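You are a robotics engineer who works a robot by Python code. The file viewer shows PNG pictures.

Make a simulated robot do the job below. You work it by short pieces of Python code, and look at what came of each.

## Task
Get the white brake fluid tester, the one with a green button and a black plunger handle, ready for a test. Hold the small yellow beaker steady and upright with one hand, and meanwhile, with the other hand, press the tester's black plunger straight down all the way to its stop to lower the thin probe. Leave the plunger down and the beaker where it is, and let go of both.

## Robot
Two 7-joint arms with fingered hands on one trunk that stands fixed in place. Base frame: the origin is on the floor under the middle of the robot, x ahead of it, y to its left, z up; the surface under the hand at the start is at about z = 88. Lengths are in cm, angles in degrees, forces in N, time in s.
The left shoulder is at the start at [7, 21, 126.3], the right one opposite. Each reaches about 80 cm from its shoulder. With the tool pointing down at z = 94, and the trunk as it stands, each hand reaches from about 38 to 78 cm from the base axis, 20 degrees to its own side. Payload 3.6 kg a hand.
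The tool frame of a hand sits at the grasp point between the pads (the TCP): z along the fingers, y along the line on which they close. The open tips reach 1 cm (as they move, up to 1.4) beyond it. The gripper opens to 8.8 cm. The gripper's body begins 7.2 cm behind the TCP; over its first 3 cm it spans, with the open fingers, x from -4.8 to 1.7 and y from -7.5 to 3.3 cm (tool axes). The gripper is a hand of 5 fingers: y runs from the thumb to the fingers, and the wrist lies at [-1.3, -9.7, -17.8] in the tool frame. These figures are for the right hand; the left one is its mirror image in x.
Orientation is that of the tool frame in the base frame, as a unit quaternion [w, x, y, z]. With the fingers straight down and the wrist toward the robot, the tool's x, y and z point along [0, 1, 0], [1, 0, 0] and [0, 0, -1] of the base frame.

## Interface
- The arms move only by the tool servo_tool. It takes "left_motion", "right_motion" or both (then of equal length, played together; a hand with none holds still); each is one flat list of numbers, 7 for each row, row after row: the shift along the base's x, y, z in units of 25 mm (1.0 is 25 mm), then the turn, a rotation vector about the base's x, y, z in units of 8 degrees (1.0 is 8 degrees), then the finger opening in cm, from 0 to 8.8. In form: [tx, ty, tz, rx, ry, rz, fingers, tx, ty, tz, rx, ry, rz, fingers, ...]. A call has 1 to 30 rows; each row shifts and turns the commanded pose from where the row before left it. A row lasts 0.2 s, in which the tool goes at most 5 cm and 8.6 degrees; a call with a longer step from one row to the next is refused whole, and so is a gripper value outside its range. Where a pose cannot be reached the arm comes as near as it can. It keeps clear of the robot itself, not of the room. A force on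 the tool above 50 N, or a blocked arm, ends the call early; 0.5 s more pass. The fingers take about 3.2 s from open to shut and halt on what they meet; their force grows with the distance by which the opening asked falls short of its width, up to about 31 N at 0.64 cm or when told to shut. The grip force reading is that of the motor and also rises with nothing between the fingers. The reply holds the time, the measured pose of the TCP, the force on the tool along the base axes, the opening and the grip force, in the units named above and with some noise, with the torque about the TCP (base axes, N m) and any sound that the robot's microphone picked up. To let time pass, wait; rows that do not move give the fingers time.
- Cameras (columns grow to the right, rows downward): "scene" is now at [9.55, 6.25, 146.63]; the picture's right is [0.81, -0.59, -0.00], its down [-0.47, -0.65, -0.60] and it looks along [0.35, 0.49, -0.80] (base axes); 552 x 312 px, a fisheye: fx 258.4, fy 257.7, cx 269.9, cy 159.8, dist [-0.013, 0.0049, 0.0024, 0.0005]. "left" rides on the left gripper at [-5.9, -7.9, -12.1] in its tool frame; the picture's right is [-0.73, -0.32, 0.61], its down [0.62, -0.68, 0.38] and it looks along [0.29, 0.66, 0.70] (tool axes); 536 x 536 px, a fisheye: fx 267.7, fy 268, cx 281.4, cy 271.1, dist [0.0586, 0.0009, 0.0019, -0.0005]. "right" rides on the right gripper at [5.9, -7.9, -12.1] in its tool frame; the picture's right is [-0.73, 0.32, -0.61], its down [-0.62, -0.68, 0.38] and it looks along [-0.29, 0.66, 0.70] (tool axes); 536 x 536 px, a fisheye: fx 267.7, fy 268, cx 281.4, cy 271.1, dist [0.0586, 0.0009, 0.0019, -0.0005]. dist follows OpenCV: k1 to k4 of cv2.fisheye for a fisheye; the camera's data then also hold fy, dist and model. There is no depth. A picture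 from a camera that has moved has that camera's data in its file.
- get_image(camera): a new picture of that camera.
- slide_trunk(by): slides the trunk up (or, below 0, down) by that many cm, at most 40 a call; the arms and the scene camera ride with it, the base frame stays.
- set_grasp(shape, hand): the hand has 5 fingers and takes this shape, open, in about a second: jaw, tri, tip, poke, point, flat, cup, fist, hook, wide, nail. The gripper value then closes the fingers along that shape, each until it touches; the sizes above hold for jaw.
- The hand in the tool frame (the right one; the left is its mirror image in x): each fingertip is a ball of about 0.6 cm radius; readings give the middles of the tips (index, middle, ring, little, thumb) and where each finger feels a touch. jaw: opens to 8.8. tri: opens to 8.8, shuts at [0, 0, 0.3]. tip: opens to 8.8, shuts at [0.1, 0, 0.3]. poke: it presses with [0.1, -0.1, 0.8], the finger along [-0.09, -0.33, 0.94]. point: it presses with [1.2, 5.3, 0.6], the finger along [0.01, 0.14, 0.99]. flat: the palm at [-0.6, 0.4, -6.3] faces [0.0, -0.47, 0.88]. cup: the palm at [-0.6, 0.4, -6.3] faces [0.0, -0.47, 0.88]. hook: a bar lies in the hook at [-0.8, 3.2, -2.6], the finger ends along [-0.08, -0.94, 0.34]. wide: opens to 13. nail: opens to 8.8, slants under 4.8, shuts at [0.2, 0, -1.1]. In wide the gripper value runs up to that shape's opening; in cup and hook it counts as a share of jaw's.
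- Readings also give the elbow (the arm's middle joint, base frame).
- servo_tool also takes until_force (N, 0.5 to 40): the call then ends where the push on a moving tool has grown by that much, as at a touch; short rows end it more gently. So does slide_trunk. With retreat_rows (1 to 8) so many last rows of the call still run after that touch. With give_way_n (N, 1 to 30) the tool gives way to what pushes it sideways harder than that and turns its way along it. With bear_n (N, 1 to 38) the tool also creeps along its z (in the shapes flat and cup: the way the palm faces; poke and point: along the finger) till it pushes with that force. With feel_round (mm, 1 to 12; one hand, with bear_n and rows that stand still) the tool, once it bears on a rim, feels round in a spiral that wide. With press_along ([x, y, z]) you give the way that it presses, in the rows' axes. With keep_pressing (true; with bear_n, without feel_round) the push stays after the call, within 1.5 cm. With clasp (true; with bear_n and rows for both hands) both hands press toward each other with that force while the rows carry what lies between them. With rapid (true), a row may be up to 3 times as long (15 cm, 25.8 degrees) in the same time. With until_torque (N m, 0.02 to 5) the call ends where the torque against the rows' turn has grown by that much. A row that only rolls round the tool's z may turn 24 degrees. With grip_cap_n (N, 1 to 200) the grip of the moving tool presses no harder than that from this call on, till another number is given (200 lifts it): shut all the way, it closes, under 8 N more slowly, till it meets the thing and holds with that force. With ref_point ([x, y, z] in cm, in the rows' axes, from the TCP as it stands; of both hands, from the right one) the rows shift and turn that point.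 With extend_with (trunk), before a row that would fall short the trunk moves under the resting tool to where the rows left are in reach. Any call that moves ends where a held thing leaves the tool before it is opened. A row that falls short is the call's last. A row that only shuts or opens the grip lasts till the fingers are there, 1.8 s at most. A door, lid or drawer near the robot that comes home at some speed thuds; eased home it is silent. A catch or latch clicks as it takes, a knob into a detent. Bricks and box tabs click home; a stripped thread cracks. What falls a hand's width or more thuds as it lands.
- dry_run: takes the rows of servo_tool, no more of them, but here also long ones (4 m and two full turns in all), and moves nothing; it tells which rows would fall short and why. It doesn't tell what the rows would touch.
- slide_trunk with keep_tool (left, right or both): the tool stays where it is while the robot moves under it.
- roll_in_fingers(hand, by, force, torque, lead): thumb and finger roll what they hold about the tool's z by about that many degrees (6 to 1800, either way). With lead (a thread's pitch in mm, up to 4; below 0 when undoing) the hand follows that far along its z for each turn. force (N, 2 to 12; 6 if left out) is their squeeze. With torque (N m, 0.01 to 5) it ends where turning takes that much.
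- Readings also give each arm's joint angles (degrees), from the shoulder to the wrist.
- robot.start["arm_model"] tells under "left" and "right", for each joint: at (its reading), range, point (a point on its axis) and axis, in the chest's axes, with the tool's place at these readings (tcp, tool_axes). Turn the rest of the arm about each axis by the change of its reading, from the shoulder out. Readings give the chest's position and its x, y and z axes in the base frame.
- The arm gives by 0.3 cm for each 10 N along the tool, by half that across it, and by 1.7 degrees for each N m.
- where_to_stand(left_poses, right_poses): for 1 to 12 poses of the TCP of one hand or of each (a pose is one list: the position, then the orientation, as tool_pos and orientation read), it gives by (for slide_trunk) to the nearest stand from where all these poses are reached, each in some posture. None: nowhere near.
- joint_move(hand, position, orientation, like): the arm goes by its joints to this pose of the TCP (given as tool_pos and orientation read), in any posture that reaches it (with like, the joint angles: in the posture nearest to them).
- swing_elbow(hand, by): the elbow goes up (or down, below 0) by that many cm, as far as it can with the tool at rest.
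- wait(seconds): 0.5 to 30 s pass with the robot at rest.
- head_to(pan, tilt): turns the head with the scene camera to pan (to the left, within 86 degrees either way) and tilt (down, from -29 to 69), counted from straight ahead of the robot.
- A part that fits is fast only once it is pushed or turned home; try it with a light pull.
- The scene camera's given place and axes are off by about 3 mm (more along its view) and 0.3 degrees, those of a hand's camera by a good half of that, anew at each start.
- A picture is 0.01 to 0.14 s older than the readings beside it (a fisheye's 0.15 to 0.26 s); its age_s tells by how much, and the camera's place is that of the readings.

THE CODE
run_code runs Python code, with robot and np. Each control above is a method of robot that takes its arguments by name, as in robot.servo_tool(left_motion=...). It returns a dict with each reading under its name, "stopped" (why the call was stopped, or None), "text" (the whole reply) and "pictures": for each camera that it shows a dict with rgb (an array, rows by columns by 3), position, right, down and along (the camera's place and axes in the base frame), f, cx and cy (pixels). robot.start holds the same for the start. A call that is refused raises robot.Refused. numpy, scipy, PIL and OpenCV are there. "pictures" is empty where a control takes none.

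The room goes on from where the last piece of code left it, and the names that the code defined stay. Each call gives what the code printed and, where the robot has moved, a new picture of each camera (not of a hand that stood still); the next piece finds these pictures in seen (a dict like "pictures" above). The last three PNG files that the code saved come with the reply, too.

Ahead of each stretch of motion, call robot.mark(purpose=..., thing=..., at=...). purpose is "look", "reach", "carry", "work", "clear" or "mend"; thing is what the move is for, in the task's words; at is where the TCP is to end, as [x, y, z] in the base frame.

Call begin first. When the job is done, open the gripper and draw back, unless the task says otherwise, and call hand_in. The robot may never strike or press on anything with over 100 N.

Request:
begin()

```text
The code runs in /workdir/runs/start0.
clock: 0.0
left_tool_pos: [30.71, 37.37, 134.06]
left_orientation: [0.0, 0.706, 0.708, -0.001]
left_wrist_force: [-0.2, 0.4, -0.7]
left_wrist_torque: [0.0, -0.03, 0.01]
left_finger_gap: 8.8
left_grasp_force: 0.0
left_shape: jaw
left_fingertips: [[-0.47, 4.92, 0.25], [0.9, 4.98, 0.25], [2.34, 4.99, -0.07], [3.64, 4.83, -1.58], [0.02, -5.0, 0.08]]
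left_joint angles: [50.7, 124.2, -10.2, 122.4, 121.4, -77.5, 21.7]
left_elbow: [-4.37, 46.75, 139.33]
right_tool_pos: [40.62, 7.02, 130.91]
right_orientation: [0.0, 0.707, 0.707, -0.001]
right_wrist_force: [-0.3, 0.9, 0.6]
right_wrist_torque: [0.03, 0.01, -0.01]
right_finger_gap: 8.79
right_grasp_force: 0.0
right_shape: jaw
right_fingertips: [[0.47, 4.9, 0.28], [-0.94, 4.95, 0.36], [-2.28, 5.03, 0.01], [-3.62, 4.72, -1.63], [0.03, -5.03, 0.12]]
right_joint angles: [142.3, 9.8, -99.0, 102.4, -76.4, 80.8, -89.6]
right_elbow: [26.17, -23.19, 150.48]
trunk travel left (down, up): [-79.9, 14.1]
chest position: [0.12, 0.2, 126.33]
chest axes: [[1.0, 0.0, -0.0013], [0.0, 1.0, -0.0015], [0.0013, 0.0015, 1.0]]
head pan, tilt: [54.1, 52.8]
at 0 s; pictures: scene, right, left
```

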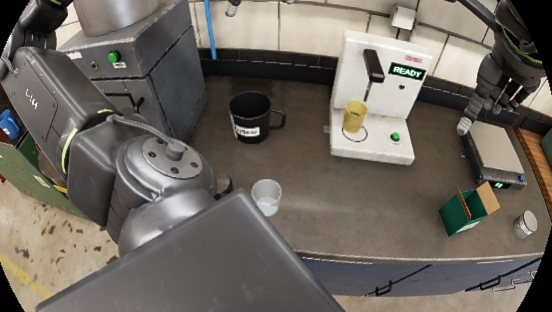

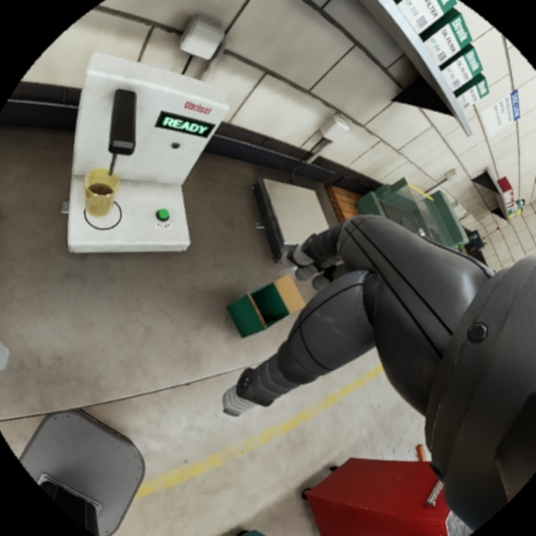

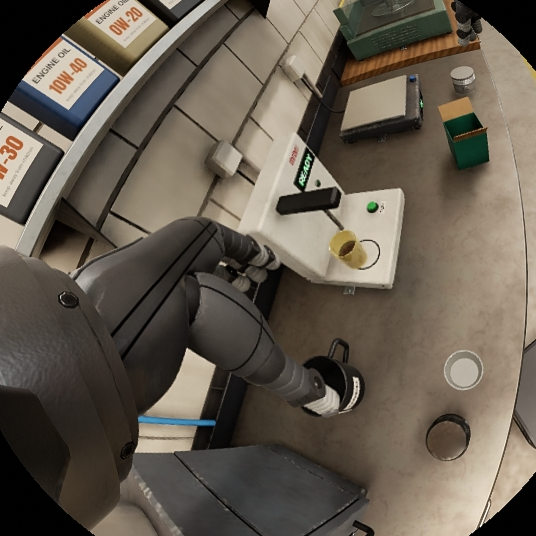

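```python
import numpy as np, cv2
from PIL import Image
S=robot.start
print(S.keys())
for k,p in S['pictures'].items():
    print(k,{a:b for a,b in p.items() if a!='rgb'})
print(S['arm_model'])
def crop(p,box,s,name):
    im=Image.fromarray(np.asarray(p['rgb']).astype(np.uint8)).crop(box)
    im=im.resize((im.width*s,im.height*s),Image.BICUBIC); im.save(name)
P0=S['pictures']
crop(P0['scene'],(310,20,450,180),6,'a.png')
crop(P0['right'],(50,40,250,270),5,'b.png')
crop(P0['left'],(230,120,420,310),5,'c.png')
```

```text
dict_keys(['stopped', 'text', 'clock', 'left_tool_pos', 'left_orientation', 'left_wrist_force', 'left_wrist_torque', 'left_finger_gap', 'left_grasp_force', 'left_shape', 'left_fingertips', 'left_joint angles', 'left_elbow', 'right_tool_pos', 'right_orientation', 'right_wrist_force', 'right_wrist_torque', 'right_finger_gap', 'right_grasp_force', 'right_shape', 'right_fingertips', 'right_joint angles', 'right_elbow', 'trunk travel left (down, up)', 'chest position', 'chest axes', 'head pan, tilt', 'pictures', 'arm_model'])
scene {'position': array([  9.55,   6.25, 146.63]), 'right': array([ 8.102e-01, -5.861e-01, -2.000e-04]), 'down': array([-0.4675, -0.6461, -0.6033]), 'along': array([ 0.3535,  0.4889, -0.7975]), 'f': 258.4, 'cx': 269.9, 'cy': 159.8, 'fy': 257.7, 'dist': array([-0.013 ,  0.0049,  0.0024,  0.0005]), 'model': 'fisheye', 'age_s': 0.221}
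right {'position': array([ 32.8 ,  12.82, 142.95]), 'right': array([ 0.3232, -0.7261,  0.6069]), 'down': array([-0.6825, -0.623 , -0.3821]), 'along': array([ 0.6556, -0.2908, -0.6969]), 'f': 267.7, 'cx': 281.4, 'cy': 271.1, 'fy': 268.0, 'dist': array([ 0.0586,  0.0009,  0.0019, -0.0005]), 'model': 'fisheye', 'age_s': 0.223}
left {'position': array([ 22.85,  31.45, 146.28]), 'right': array([-0.3208, -0.7277, -0.6063]), 'down': array([-0.6833,  0.621 , -0.384 ]), 'along': array([ 0.656 ,  0.291 , -0.6965]), 'f': 267.7, 'cx': 281.4, 'cy': 271.1, 'fy': 268.0, 'dist': array([ 0.0586,  0.0009,  0.0019, -0.0005]), 'model': 'fisheye', 'age_s': 0.228}
{'left': {'at': [50.68, 124.21, -10.18, 122.41, 121.41, -77.47, 21.67], 'range': [[-66.0, 170.0], [-23.0, 147.0], [-147.0, 147.0], [2.0, 144.0], [-164.0, 164.0], [-81.0, 81.0], [-172.0, 172.0]], 'point': [[6.84, 14.04, 0.04], [6.84, 20.84, 0.06], [2.83, 28.44, 3.34], [-4.38, 46.47, 12.96], [3.66, 45.3, 18.37], [20.59, 38.18, 25.78], [23.91, 38.19, 21.4]], 'axis': [[0.0, -1.0, -0.0015], [0.6327, -0.0012, 0.7744], [0.4354, -0.8264, -0.357], [0.5185, 0.5544, -0.651], [-0.8546, 0.3599, -0.3743], [-0.2931, -0.9294, -0.2244], [-0.6038, -0.002, 0.7972]], 'slides': [False, False, False, False, False, False, False], 'tcp': [30.32, 36.96, 8.02], 'tool_axes': [[-0.0013, 1.0, 0.0016], [1.0, 0.0013, 0.0025], [0.0025, 0.0016, -1.0]]}, 'right': {'at': [142.3, 9.77, -99.0, 102.36, -76.45, 80.78, -89.65], 'range': [[-66.0, 170.0], [-23.0, 147.0], [-147.0, 147.0], [2.0, 144.0], [-164.0, 164.0], [-81.0, 81.0], [-172.0, 172.0]], 'point': [[6.84, -14.43, 0.0], [6.84, -21.22, -0.01], [12.37, -22.8, 7.17], [25.95, -23.63, 24.04], [28.66, -14.31, 25.08], [30.49, 5.24, 22.51], [33.8, 5.25, 18.13]], 'axis': [[0.0, -1.0, -0.0015], [0.792, 0.0009, -0.6105], [0.6017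, -0.1708, 0.7802], [-0.766, 0.1533, 0.6243], [0.0921, 0.9873, -0.1293], [-0.798, -0.0045, -0.6027], [0.6027, 0.0015, -0.798]], 'slides': [False, False, False, False, False, False, False], 'tcp': [40.2, 6.54, 4.75], 'tool_axes': [[0.0005, 1.0, 0.0022], [1.0, -0.0005, 0.0011], [0.0011, 0.0022, -1.0]]}}
at 0 s; pictures: a.png, b.png, c.png
```

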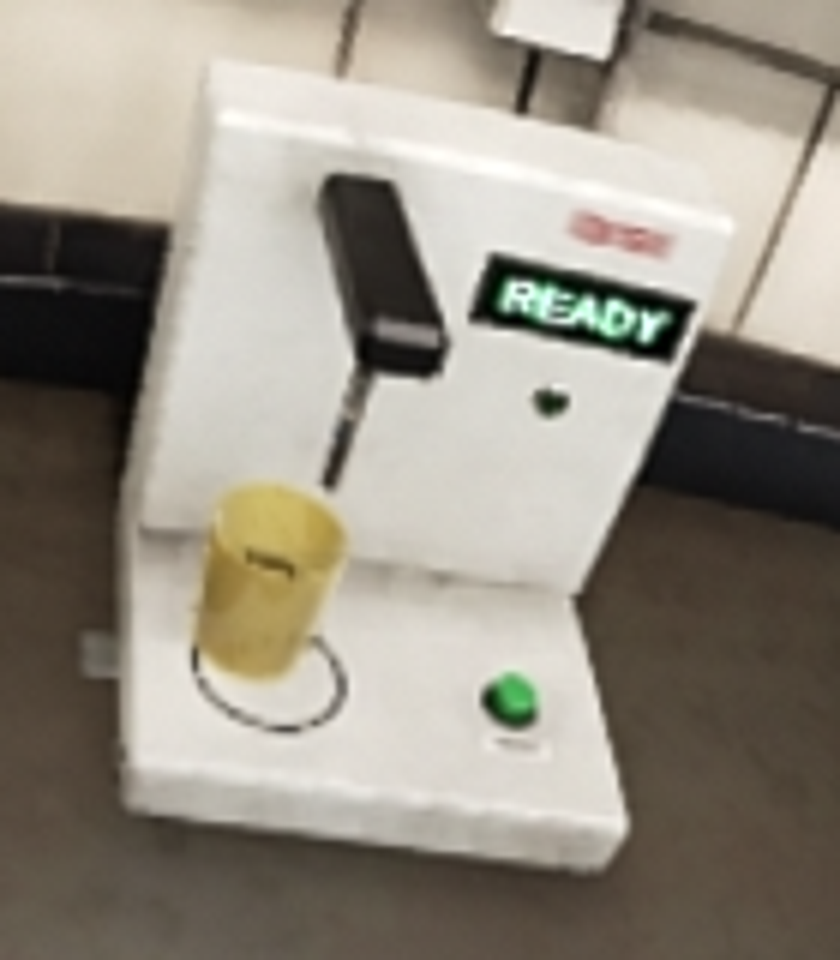

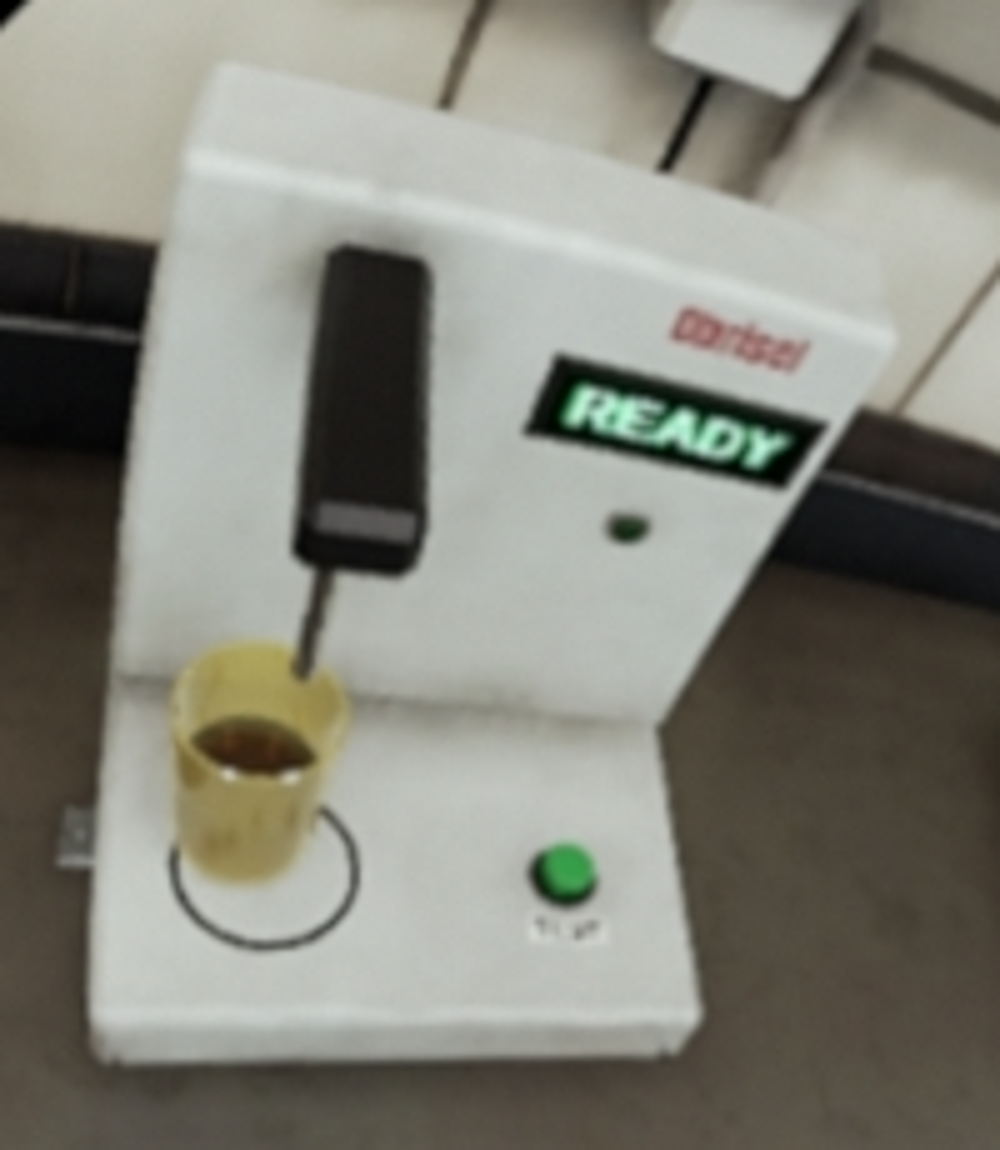

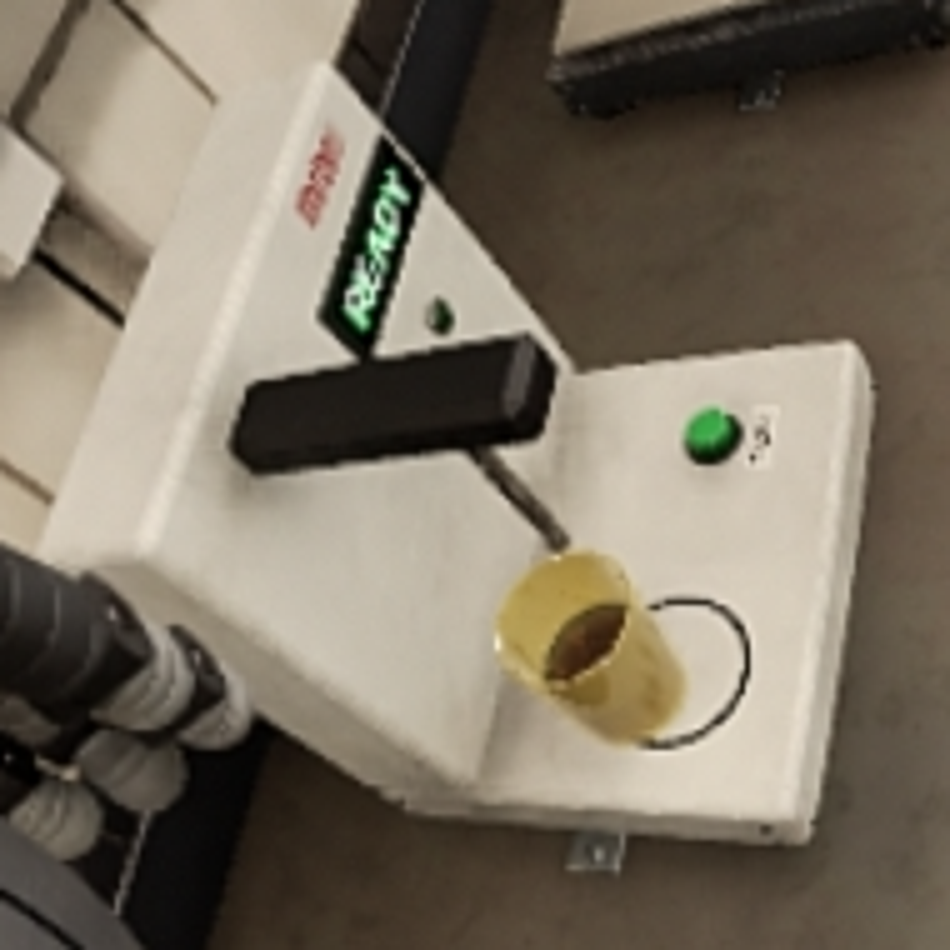

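```python
def ray(p,uv):
    x=(uv[0]-p['cx'])/p['f']; y=(uv[1]-p['cy'])/p['fy']
    td=np.hypot(x,y); k=p['dist']; t=td
    for _ in range(20):
        f=t*(1+k[0]*t**2+k[1]*t**4+k[2]*t**6+k[3]*t**8)-td
        d=1+3*k[0]*t**2+5*k[1]*t**4+7*k[2]*t**6+9*k[3]*t**8
        t-=f/d
    s=np.sin(t)/max(td,1e-9)
    v=np.array(p['right'])*x*s+np.array(p['down'])*y*s+np.array(p['along'])*np.cos(t)
    return np.array(p['position'],float),v/np.linalg.norm(v)
def proj(p,X):
    X=np.atleast_2d(X)-np.array(p['position'])
    x=X@np.array(p['right']);y=X@np.array(p['down']);z=X@np.array(p['along'])
    r=np.hypot(x,y);t=np.arctan2(r,z);k=p['dist']
    td=t*(1+k[0]*t**2+k[1]*t**4+k[2]*t**6+k[3]*t**8)
    return np.stack([p['cx']+p['f']*td*x/np.maximum(r,1e-9),p['cy']+p['fy']*td*y/np.maximum(r,1e-9)],1)
def tri(obs):
    A=np.zeros((3,3));b=np.zeros(3)
    for p,uv in obs:
        o,v=ray(p,uv);M=np.eye(3)-np.outer(v,v);A+=M;b+=M@o
    X=np.linalg.solve(A,b)
    return X,[np.round(proj(p,X)[0]-uv,1) for p,uv in obs]
def onz(p,uv,z):
    o,v=ray(p,uv);return o+v*(z-o[2])/v[2]
sc=lambda x,y:(P0['scene'],np.array([310+(x+.5)/6-.5,20+(y+.5)/6-.5]))
rc=lambda x,y:(P0['right'],np.array([50+(x+.5)/5-.5,40+(y+.5)/5-.5]))
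lc=lambda x,y:(P0['left'],np.array([230+(x+.5)/5-.5,120+(y+.5)/5-.5]))
pts={'button':[sc(515,694),rc(568,868),lc(711,428)],
'led':[sc(551,402),rc(628,526),lc(440,316)],
'probe tip':[sc(329,487),rc(303,675),lc(562,545)],
'rim centre':[sc(280,528),rc(260,709),lc(565,617)],
'ring centre':[sc(270,676),rc(265,870),lc(680,673)],
'handle front top':[sc(405,322),rc(366,506),lc(510,376)],
'handle back top':[sc(362,178),rc(381,252),lc(247,410)],
'base FR top':[sc(628,822),rc(700,1015),lc(853,345)],
'base FL top':[sc(125,768),rc(95,1022),lc(800,820)],
'tower top FL':[sc(213,118),rc(188,158),lc(148,555)],
'tower top FR':[sc(733,220),rc(895,335),lc(326,63)],
'tower bottom L':[sc(140,528),rc(115,677),lc(478,785)],
'tower bottom R':[sc(578,595),rc(660,725),lc(575,375)],
'tower top BL':[sc(210,62),rc(222,65),lc(45,550)],
}
for k,o in pts.items():
    X,e=tri(o);print(k,X.round(2),e)
```

```text
button [68.18 23.41 94.98] [array([ 0.2, -0. ]), array([-0.1, -0.1]), array([0.1, 0.2])]
led [ 74.41  30.05 106.49] [array([0.3, 0.1]), array([-0.2, -0.3]), array([0.2, 0.2])]
probe tip [ 59.36  32.62 105.42] [array([0.4, 0.3]), array([-0.5, -0.5]), array([0.1, 0.1])]
rim centre [ 59.84  34.63 101.24] [array([0.6, 0.2]), array([-0.7, -0.1]), array([-0.2,  0.1])]
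ring centre [59.17 32.42 93.58] [array([0.1, 0. ]), array([-0.3,  0.5]), array([-0.4, -0.2])]
handle front top [ 56.67  30.07 116.62] [array([0.6, 0.8]), array([-1.5, -0.6]), array([-0.5, -0.5])]
handle back top [ 64.65  38.15 116.98] [array([0.7, 0.4]), array([-1. , -0.2]), array([-0.3,  0. ])]
base FR top [67.67 14.94 93.65] [array([-0.2,  0.4]), array([-0.3, -0.2]), array([-0.2, -0.6])]
base FL top [49.51 32.44 93.22] [array([ 1.5, -0.1]), array([-1.4,  1.7]), array([-1.2,  0.5])]
tower top FL [ 61.37  44.13 117.7 ] [array([1. , 0.5]), array([-1.7,  0.1]), array([-0.9, -0.2])]
tower top FR [ 78.5   26.15 118.45] [array([0.2, 0.9]), array([-0.8, -0.8]), array([-0.3, -0.7])]
tower bottom L [60.78 43.35 94.38] [array([ 0.3, -0.1]), array([-0. ,  0.1]), array([0. , 0.3])]
tower bottom R [79.61 26.13 93.41] [array([-0.5,  0.6]), array([-0.3, -0.3]), array([-0.3, -1. ])]
tower top BL [ 65.42  47.83 118.21] [array([1.1, 0.3]), array([-1.2, -0.2]), array([-0.4,  0.4])]
at 0 s; pictures: none, as the robot has not moved
```

```python
def avg(cam,n=6):
    ps=[]
    for i in range(n):
        r=robot.get_image(camera=cam); ps.append(r['pictures'][cam])
    p=dict(ps[-1]); p['rgb']=np.mean([np.asarray(q['rgb'],float) for q in ps],0)
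    return p
A0={c:avg(c) for c in ['scene','right','left']}
for c in A0: print(A0[c]['position'],A0[c]['along'])
def view(p,target,half=8,N=900,up=np.array([0,0,1.])):
    # rectified pinhole view about target, upright
    o=np.array(p['position'],float);a=np.array(target,float)-o;d=np.linalg.norm(a);a/=d
    r=np.cross(a,up);r/=np.linalg.norm(r);dn=np.cross(a,r)
    g=(np.arange(N)-(N-1)/2)/(N/2)*half
    U,V=np.meshgrid(g,g)
    X=o+a*d+U[...,None]*r+V[...,None]*dn
    uv=proj(p,X.reshape(-1,3)).reshape(N,N,2).astype(np.float32)
    im=cv2.remap(np.asarray(p['rgb'],np.float32),uv[...,0],uv[...,1],cv2.INTER_CUBIC)
    im=np.clip(im,0,255).astype(np.uint8)
    def pr(Y):
        Y=np.atleast_2d(Y)-o;z=Y@a
        return np.stack([(Y@r)/z*d/half*N/2+(N-1)/2,(Y@dn)/z*d/half*N/2+(N-1)/2],1)
    def back(x,y):
        Y=o+a*d+(x-(N-1)/2)/(N/2)*half*r+(y-(N-1)/2)/(N/2)*half*dn
        return (p,proj(p,Y)[0])
    return im,pr,back
V={c:view(A0[c],[59.6,33.8,99.5],8) for c in A0}
for c in V: Image.fromarray(V[c][0]).save(c+'.png')
```

```text
[  9.55   6.25 146.63] [ 0.3535  0.4889 -0.7975]
[ 32.8   12.82 142.95] [ 0.6556 -0.2908 -0.6969]
[ 22.85  31.45 146.28] [ 0.656   0.291  -0.6965]
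at 0 s; pictures: scene.png, right.png, left.png
```

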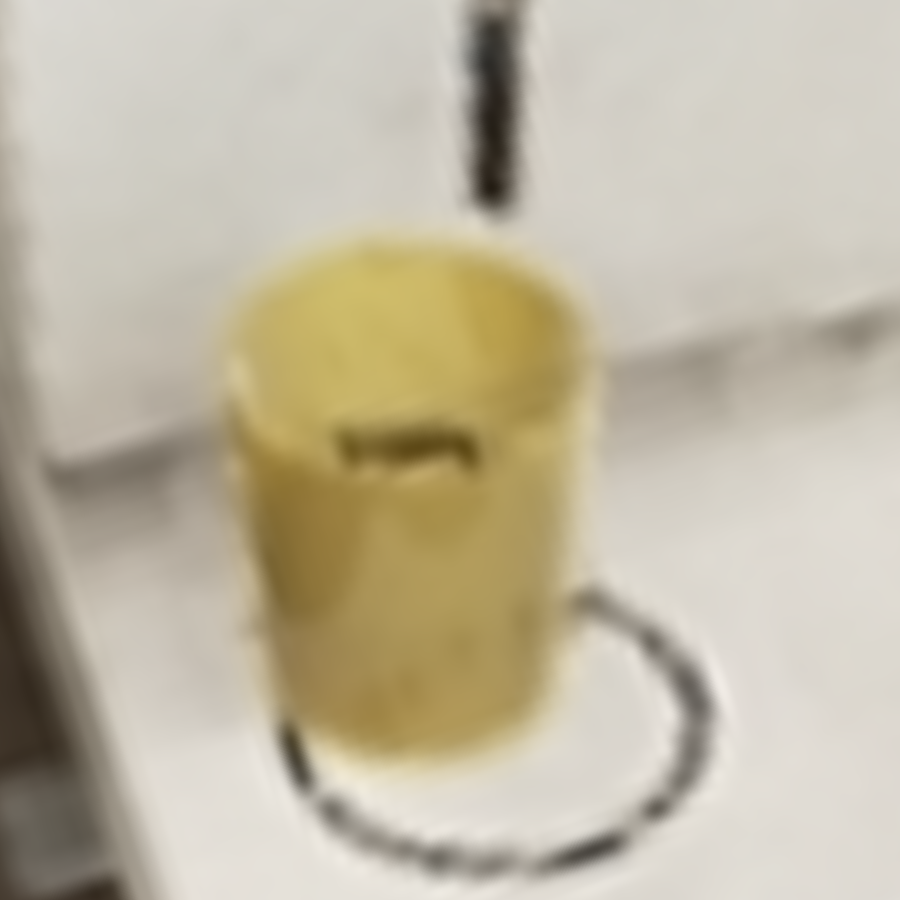

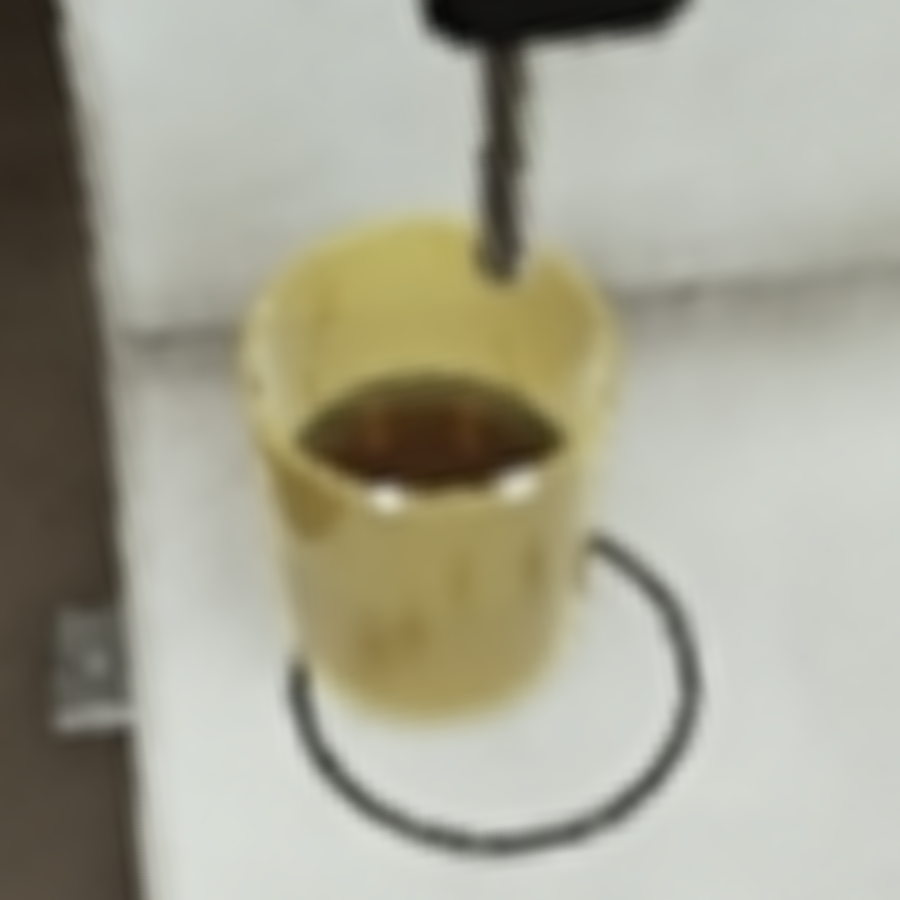

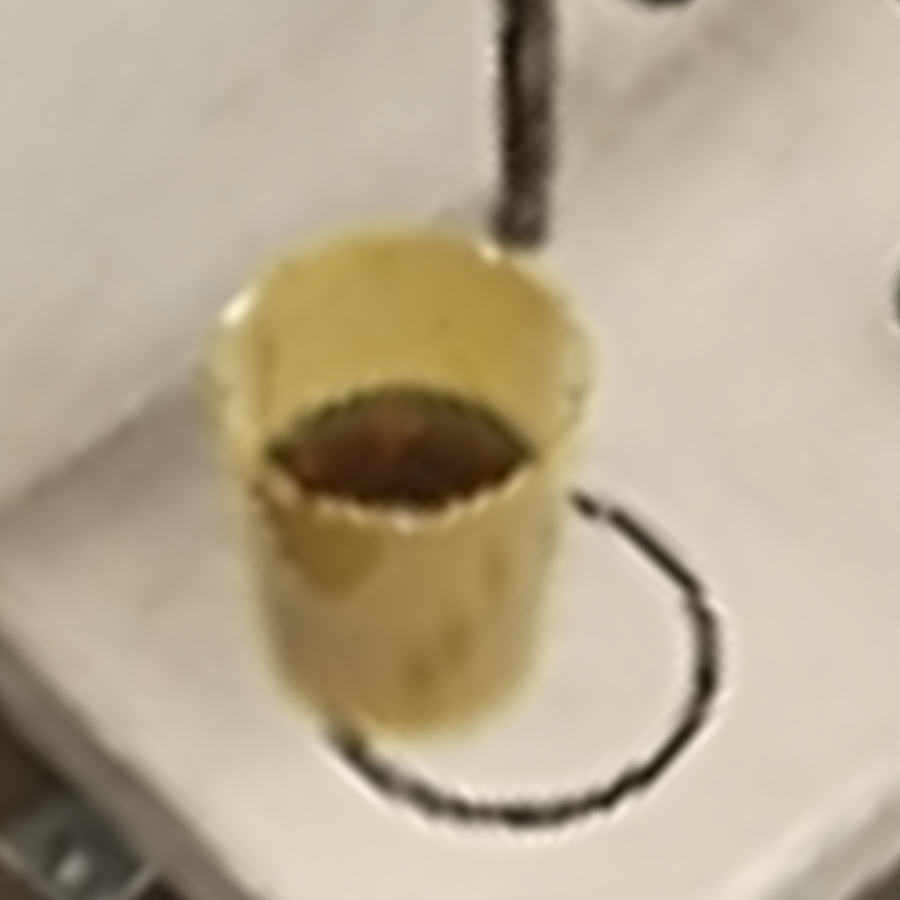

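```python
B={c:V[c][2] for c in V}
s_,r_,l_=B['scene'],B['right'],B['left']
for k,o in {'rimc':[s_(411,358),r_(430,364),l_(402,377)],'tip':[s_(492,207),r_(500,272),l_(522,240)],'ring':[s_(494,722),r_(495,686),l_(515,655)],'basec':[s_(413,675),r_(433,617),l_(408,630)]}.items():
    X,e=tri(o);print(k,X.round(2),e)
def circ(c,r,n=60):
    t=np.linspace(0,2*np.pi,n);return np.array(c)+np.stack([r*np.cos(t),r*np.sin(t),0*t],1)
def draw(im,pr,Y,col=(255,0,0)):
    cv2.polylines(im,[np.round(pr(Y)).astype(np.int32)],False,col,1,cv2.LINE_AA)
ims=[]
for c in V:
    im=V[c][0].copy();pr=V[c][1]
    draw(im,pr,circ([59.8,34.6,101.3],3.3));draw(im,pr,circ([59.8,34.6,93.6],2.6))
    draw(im,pr,circ([59.3,32.5,93.6],3.75),(0,0,255));draw(im,pr,np.array([[59.3,32.55,93.6],[59.3,32.55,112]]),(0,255,0))
    ims.append(cv2.resize(im,(600,600),interpolation=cv2.INTER_AREA))
Image.fromarray(np.hstack(ims)).save('a.png')
H={c:view(A0[c],[60,33.5,114],10,600) for c in A0}
Image.fromarray(np.hstack([ (255*(H[c][0]/255.)**0.55).astype(np.uint8) for c in H])).save('b.png')
# top view of the bench at z=88
def top(p,z,x0=10,x1=100,y0=-20,y1=100,s=8):
    xs=np.arange(x1,x0,-1/s);ys=np.arange(y1,y0,-1/s)
    Y,X=np.meshgrid(ys,xs);W=np.stack([X,Y,0*X+z],-1)
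    uv=proj(p,W.reshape(-1,3)).reshape(*X.shape,2).astype(np.float32)
    im=np.clip(cv2.remap(np.asarray(p['rgb'],np.float32),uv[...,0],uv[...,1],cv2.INTER_CUBIC),0,255).astype(np.uint8)
    for x in range(x0,x1,10):
        cv2.line(im,(0,(x1-x)*s),(im.shape[1],(x1-x)*s),(0,255,255),1);cv2.putText(im,str(x),(2,(x1-x)*s-2),0,.5,(255,0,0),1)
    for y in range(y0,y1,10):
        cv2.line(im,((y1-y)*s,0),((y1-y)*s,im.shape[0]),(0,255,255),1);cv2.putText(im,str(y),((y1-y)*s+2,12),0,.5,(255,0,0),1)
    return im
Image.fromarray(np.vstack([top(A0['scene'],88),top(A0['left'],88)])).save('c.png')
```

```text
rimc [ 60.01  34.67 100.93] [array([0.4, 0.2]), array([-0.4, -0.4]), array([0. , 0.1])]
tip [ 59.25  32.62 105.48] [array([0.5, 0.2]), array([-0.5, -0.4]), array([0.1, 0.3])]
ring [59.22 32.52 93.71] [array([0.3, 0.2]), array([-0.4, -0.4]), array([0.1, 0.1])]
basec [59.93 34.62 93.36] [array([0.4, 0.3]), array([-0.5, -0.5]), array([0.1, 0. ])]
at 0 s; pictures: a.png, b.png, c.png
```

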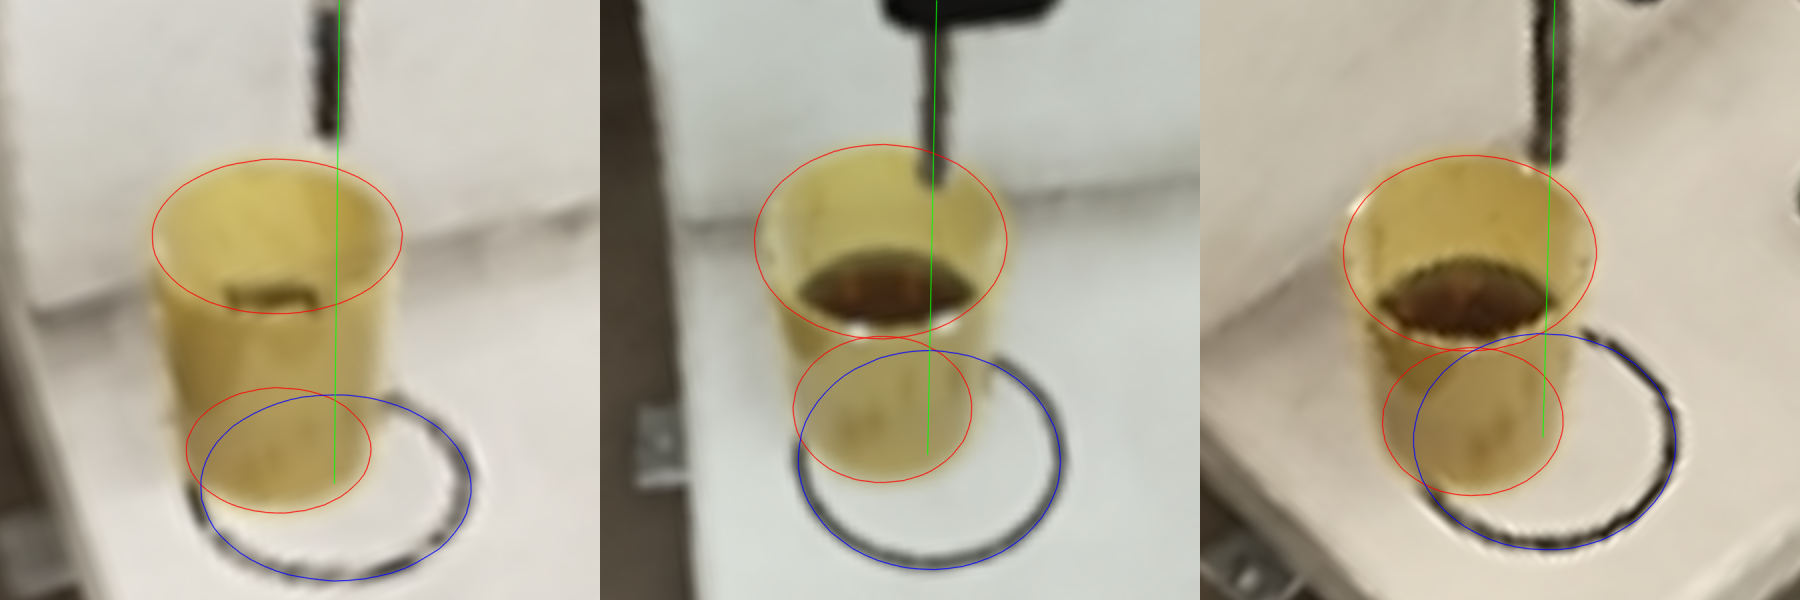

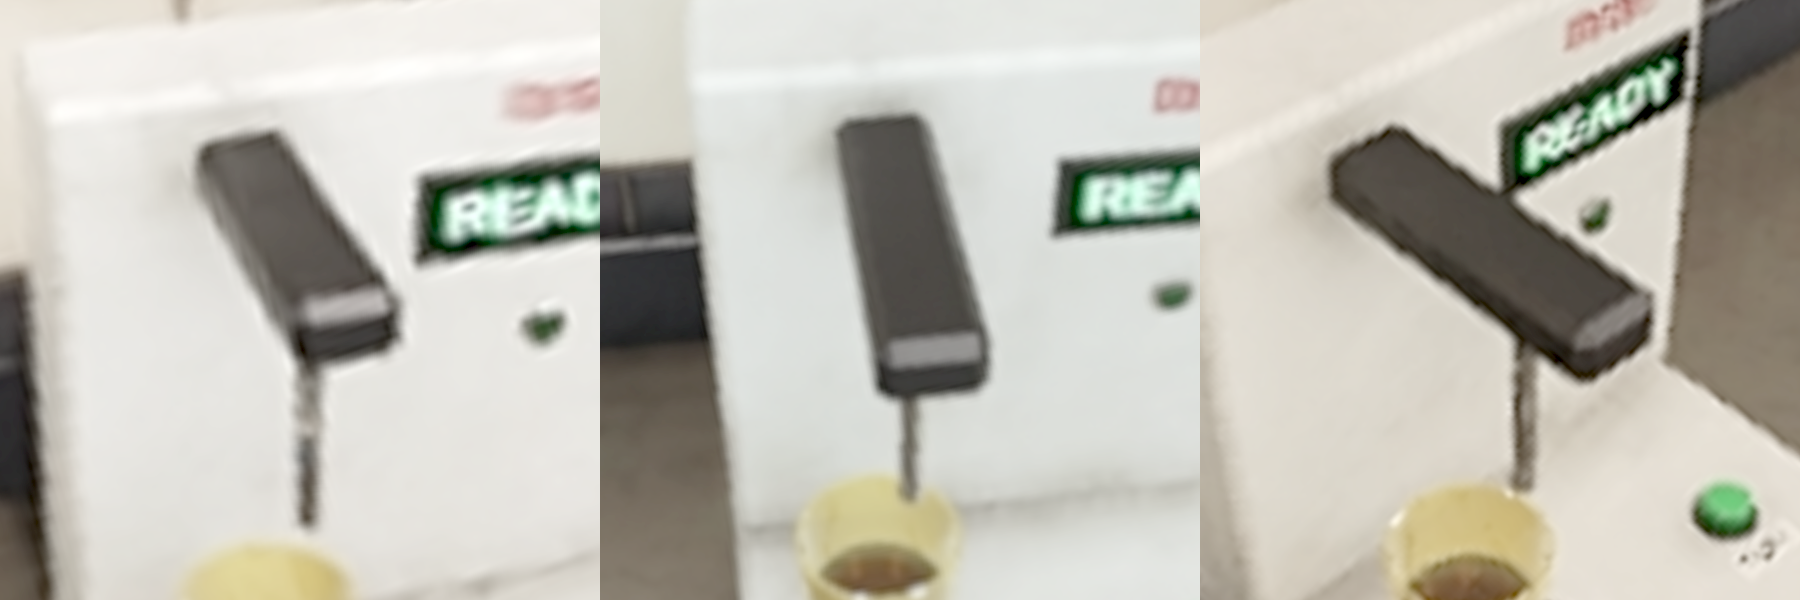

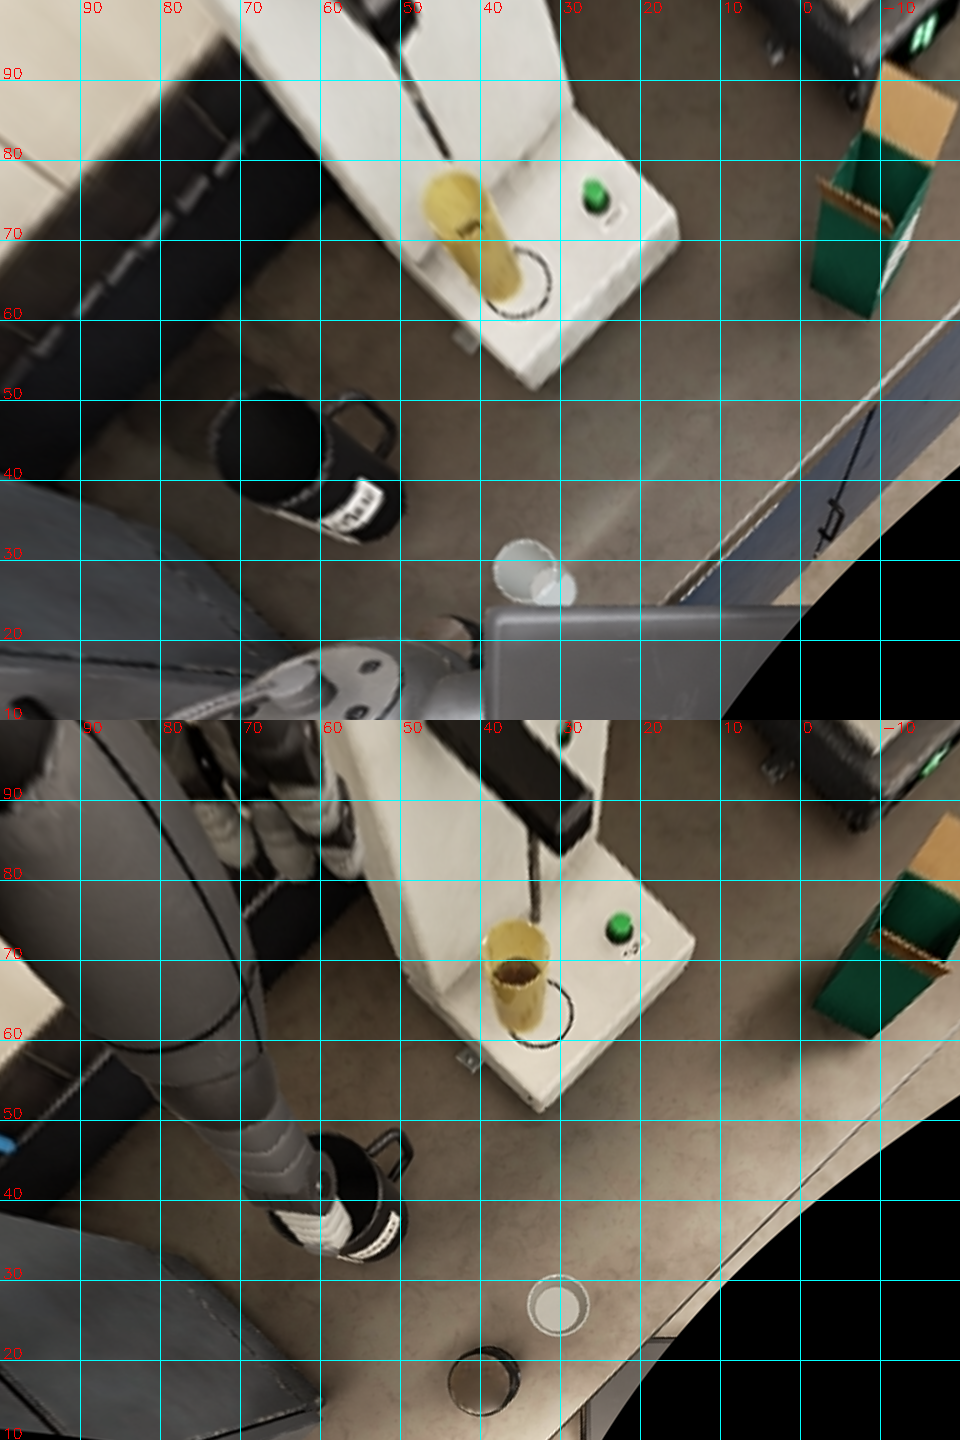

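```python
for c in A0:
    im=Image.fromarray(np.clip(A0[c]['rgb'],0,255).astype(np.uint8)); s=3 if c=='scene' else 2
    im.resize((im.width*s,im.height*s),Image.BICUBIC).save(c+'.png')
hs,hr,hl=[H[c][2] for c in ['scene','right','left']]
for k,o in {'front top':[hs(343,293),hr(934-600,336),hl(1606-1200,311)],'back top':[hs(243,136),hr(880-600,118),hl(1365-1200,143)],'front bottom':[hs(355,354),hr(934-600,393),hl(1616-1200,358)]}.items():
    X,e=tri(o);print(k,X.round(2),e)
```

```text
front top [ 56.83  30.07 116.58] [array([0.6, 0.8]), array([-1.3, -0.9]), array([-0.4, -0.5])]
back top [ 65.2   38.49 116.61] [array([0.2, 0.6]), array([-0.6, -0.6]), array([-0.3, -0.3])]
front bottom [ 56.57  29.65 114.73] [array([0.1, 0.4]), array([-0.2, -0.8]), array([ 0.2, -0.1])]
at 0 s; pictures: scene.png, right.png, left.png
```

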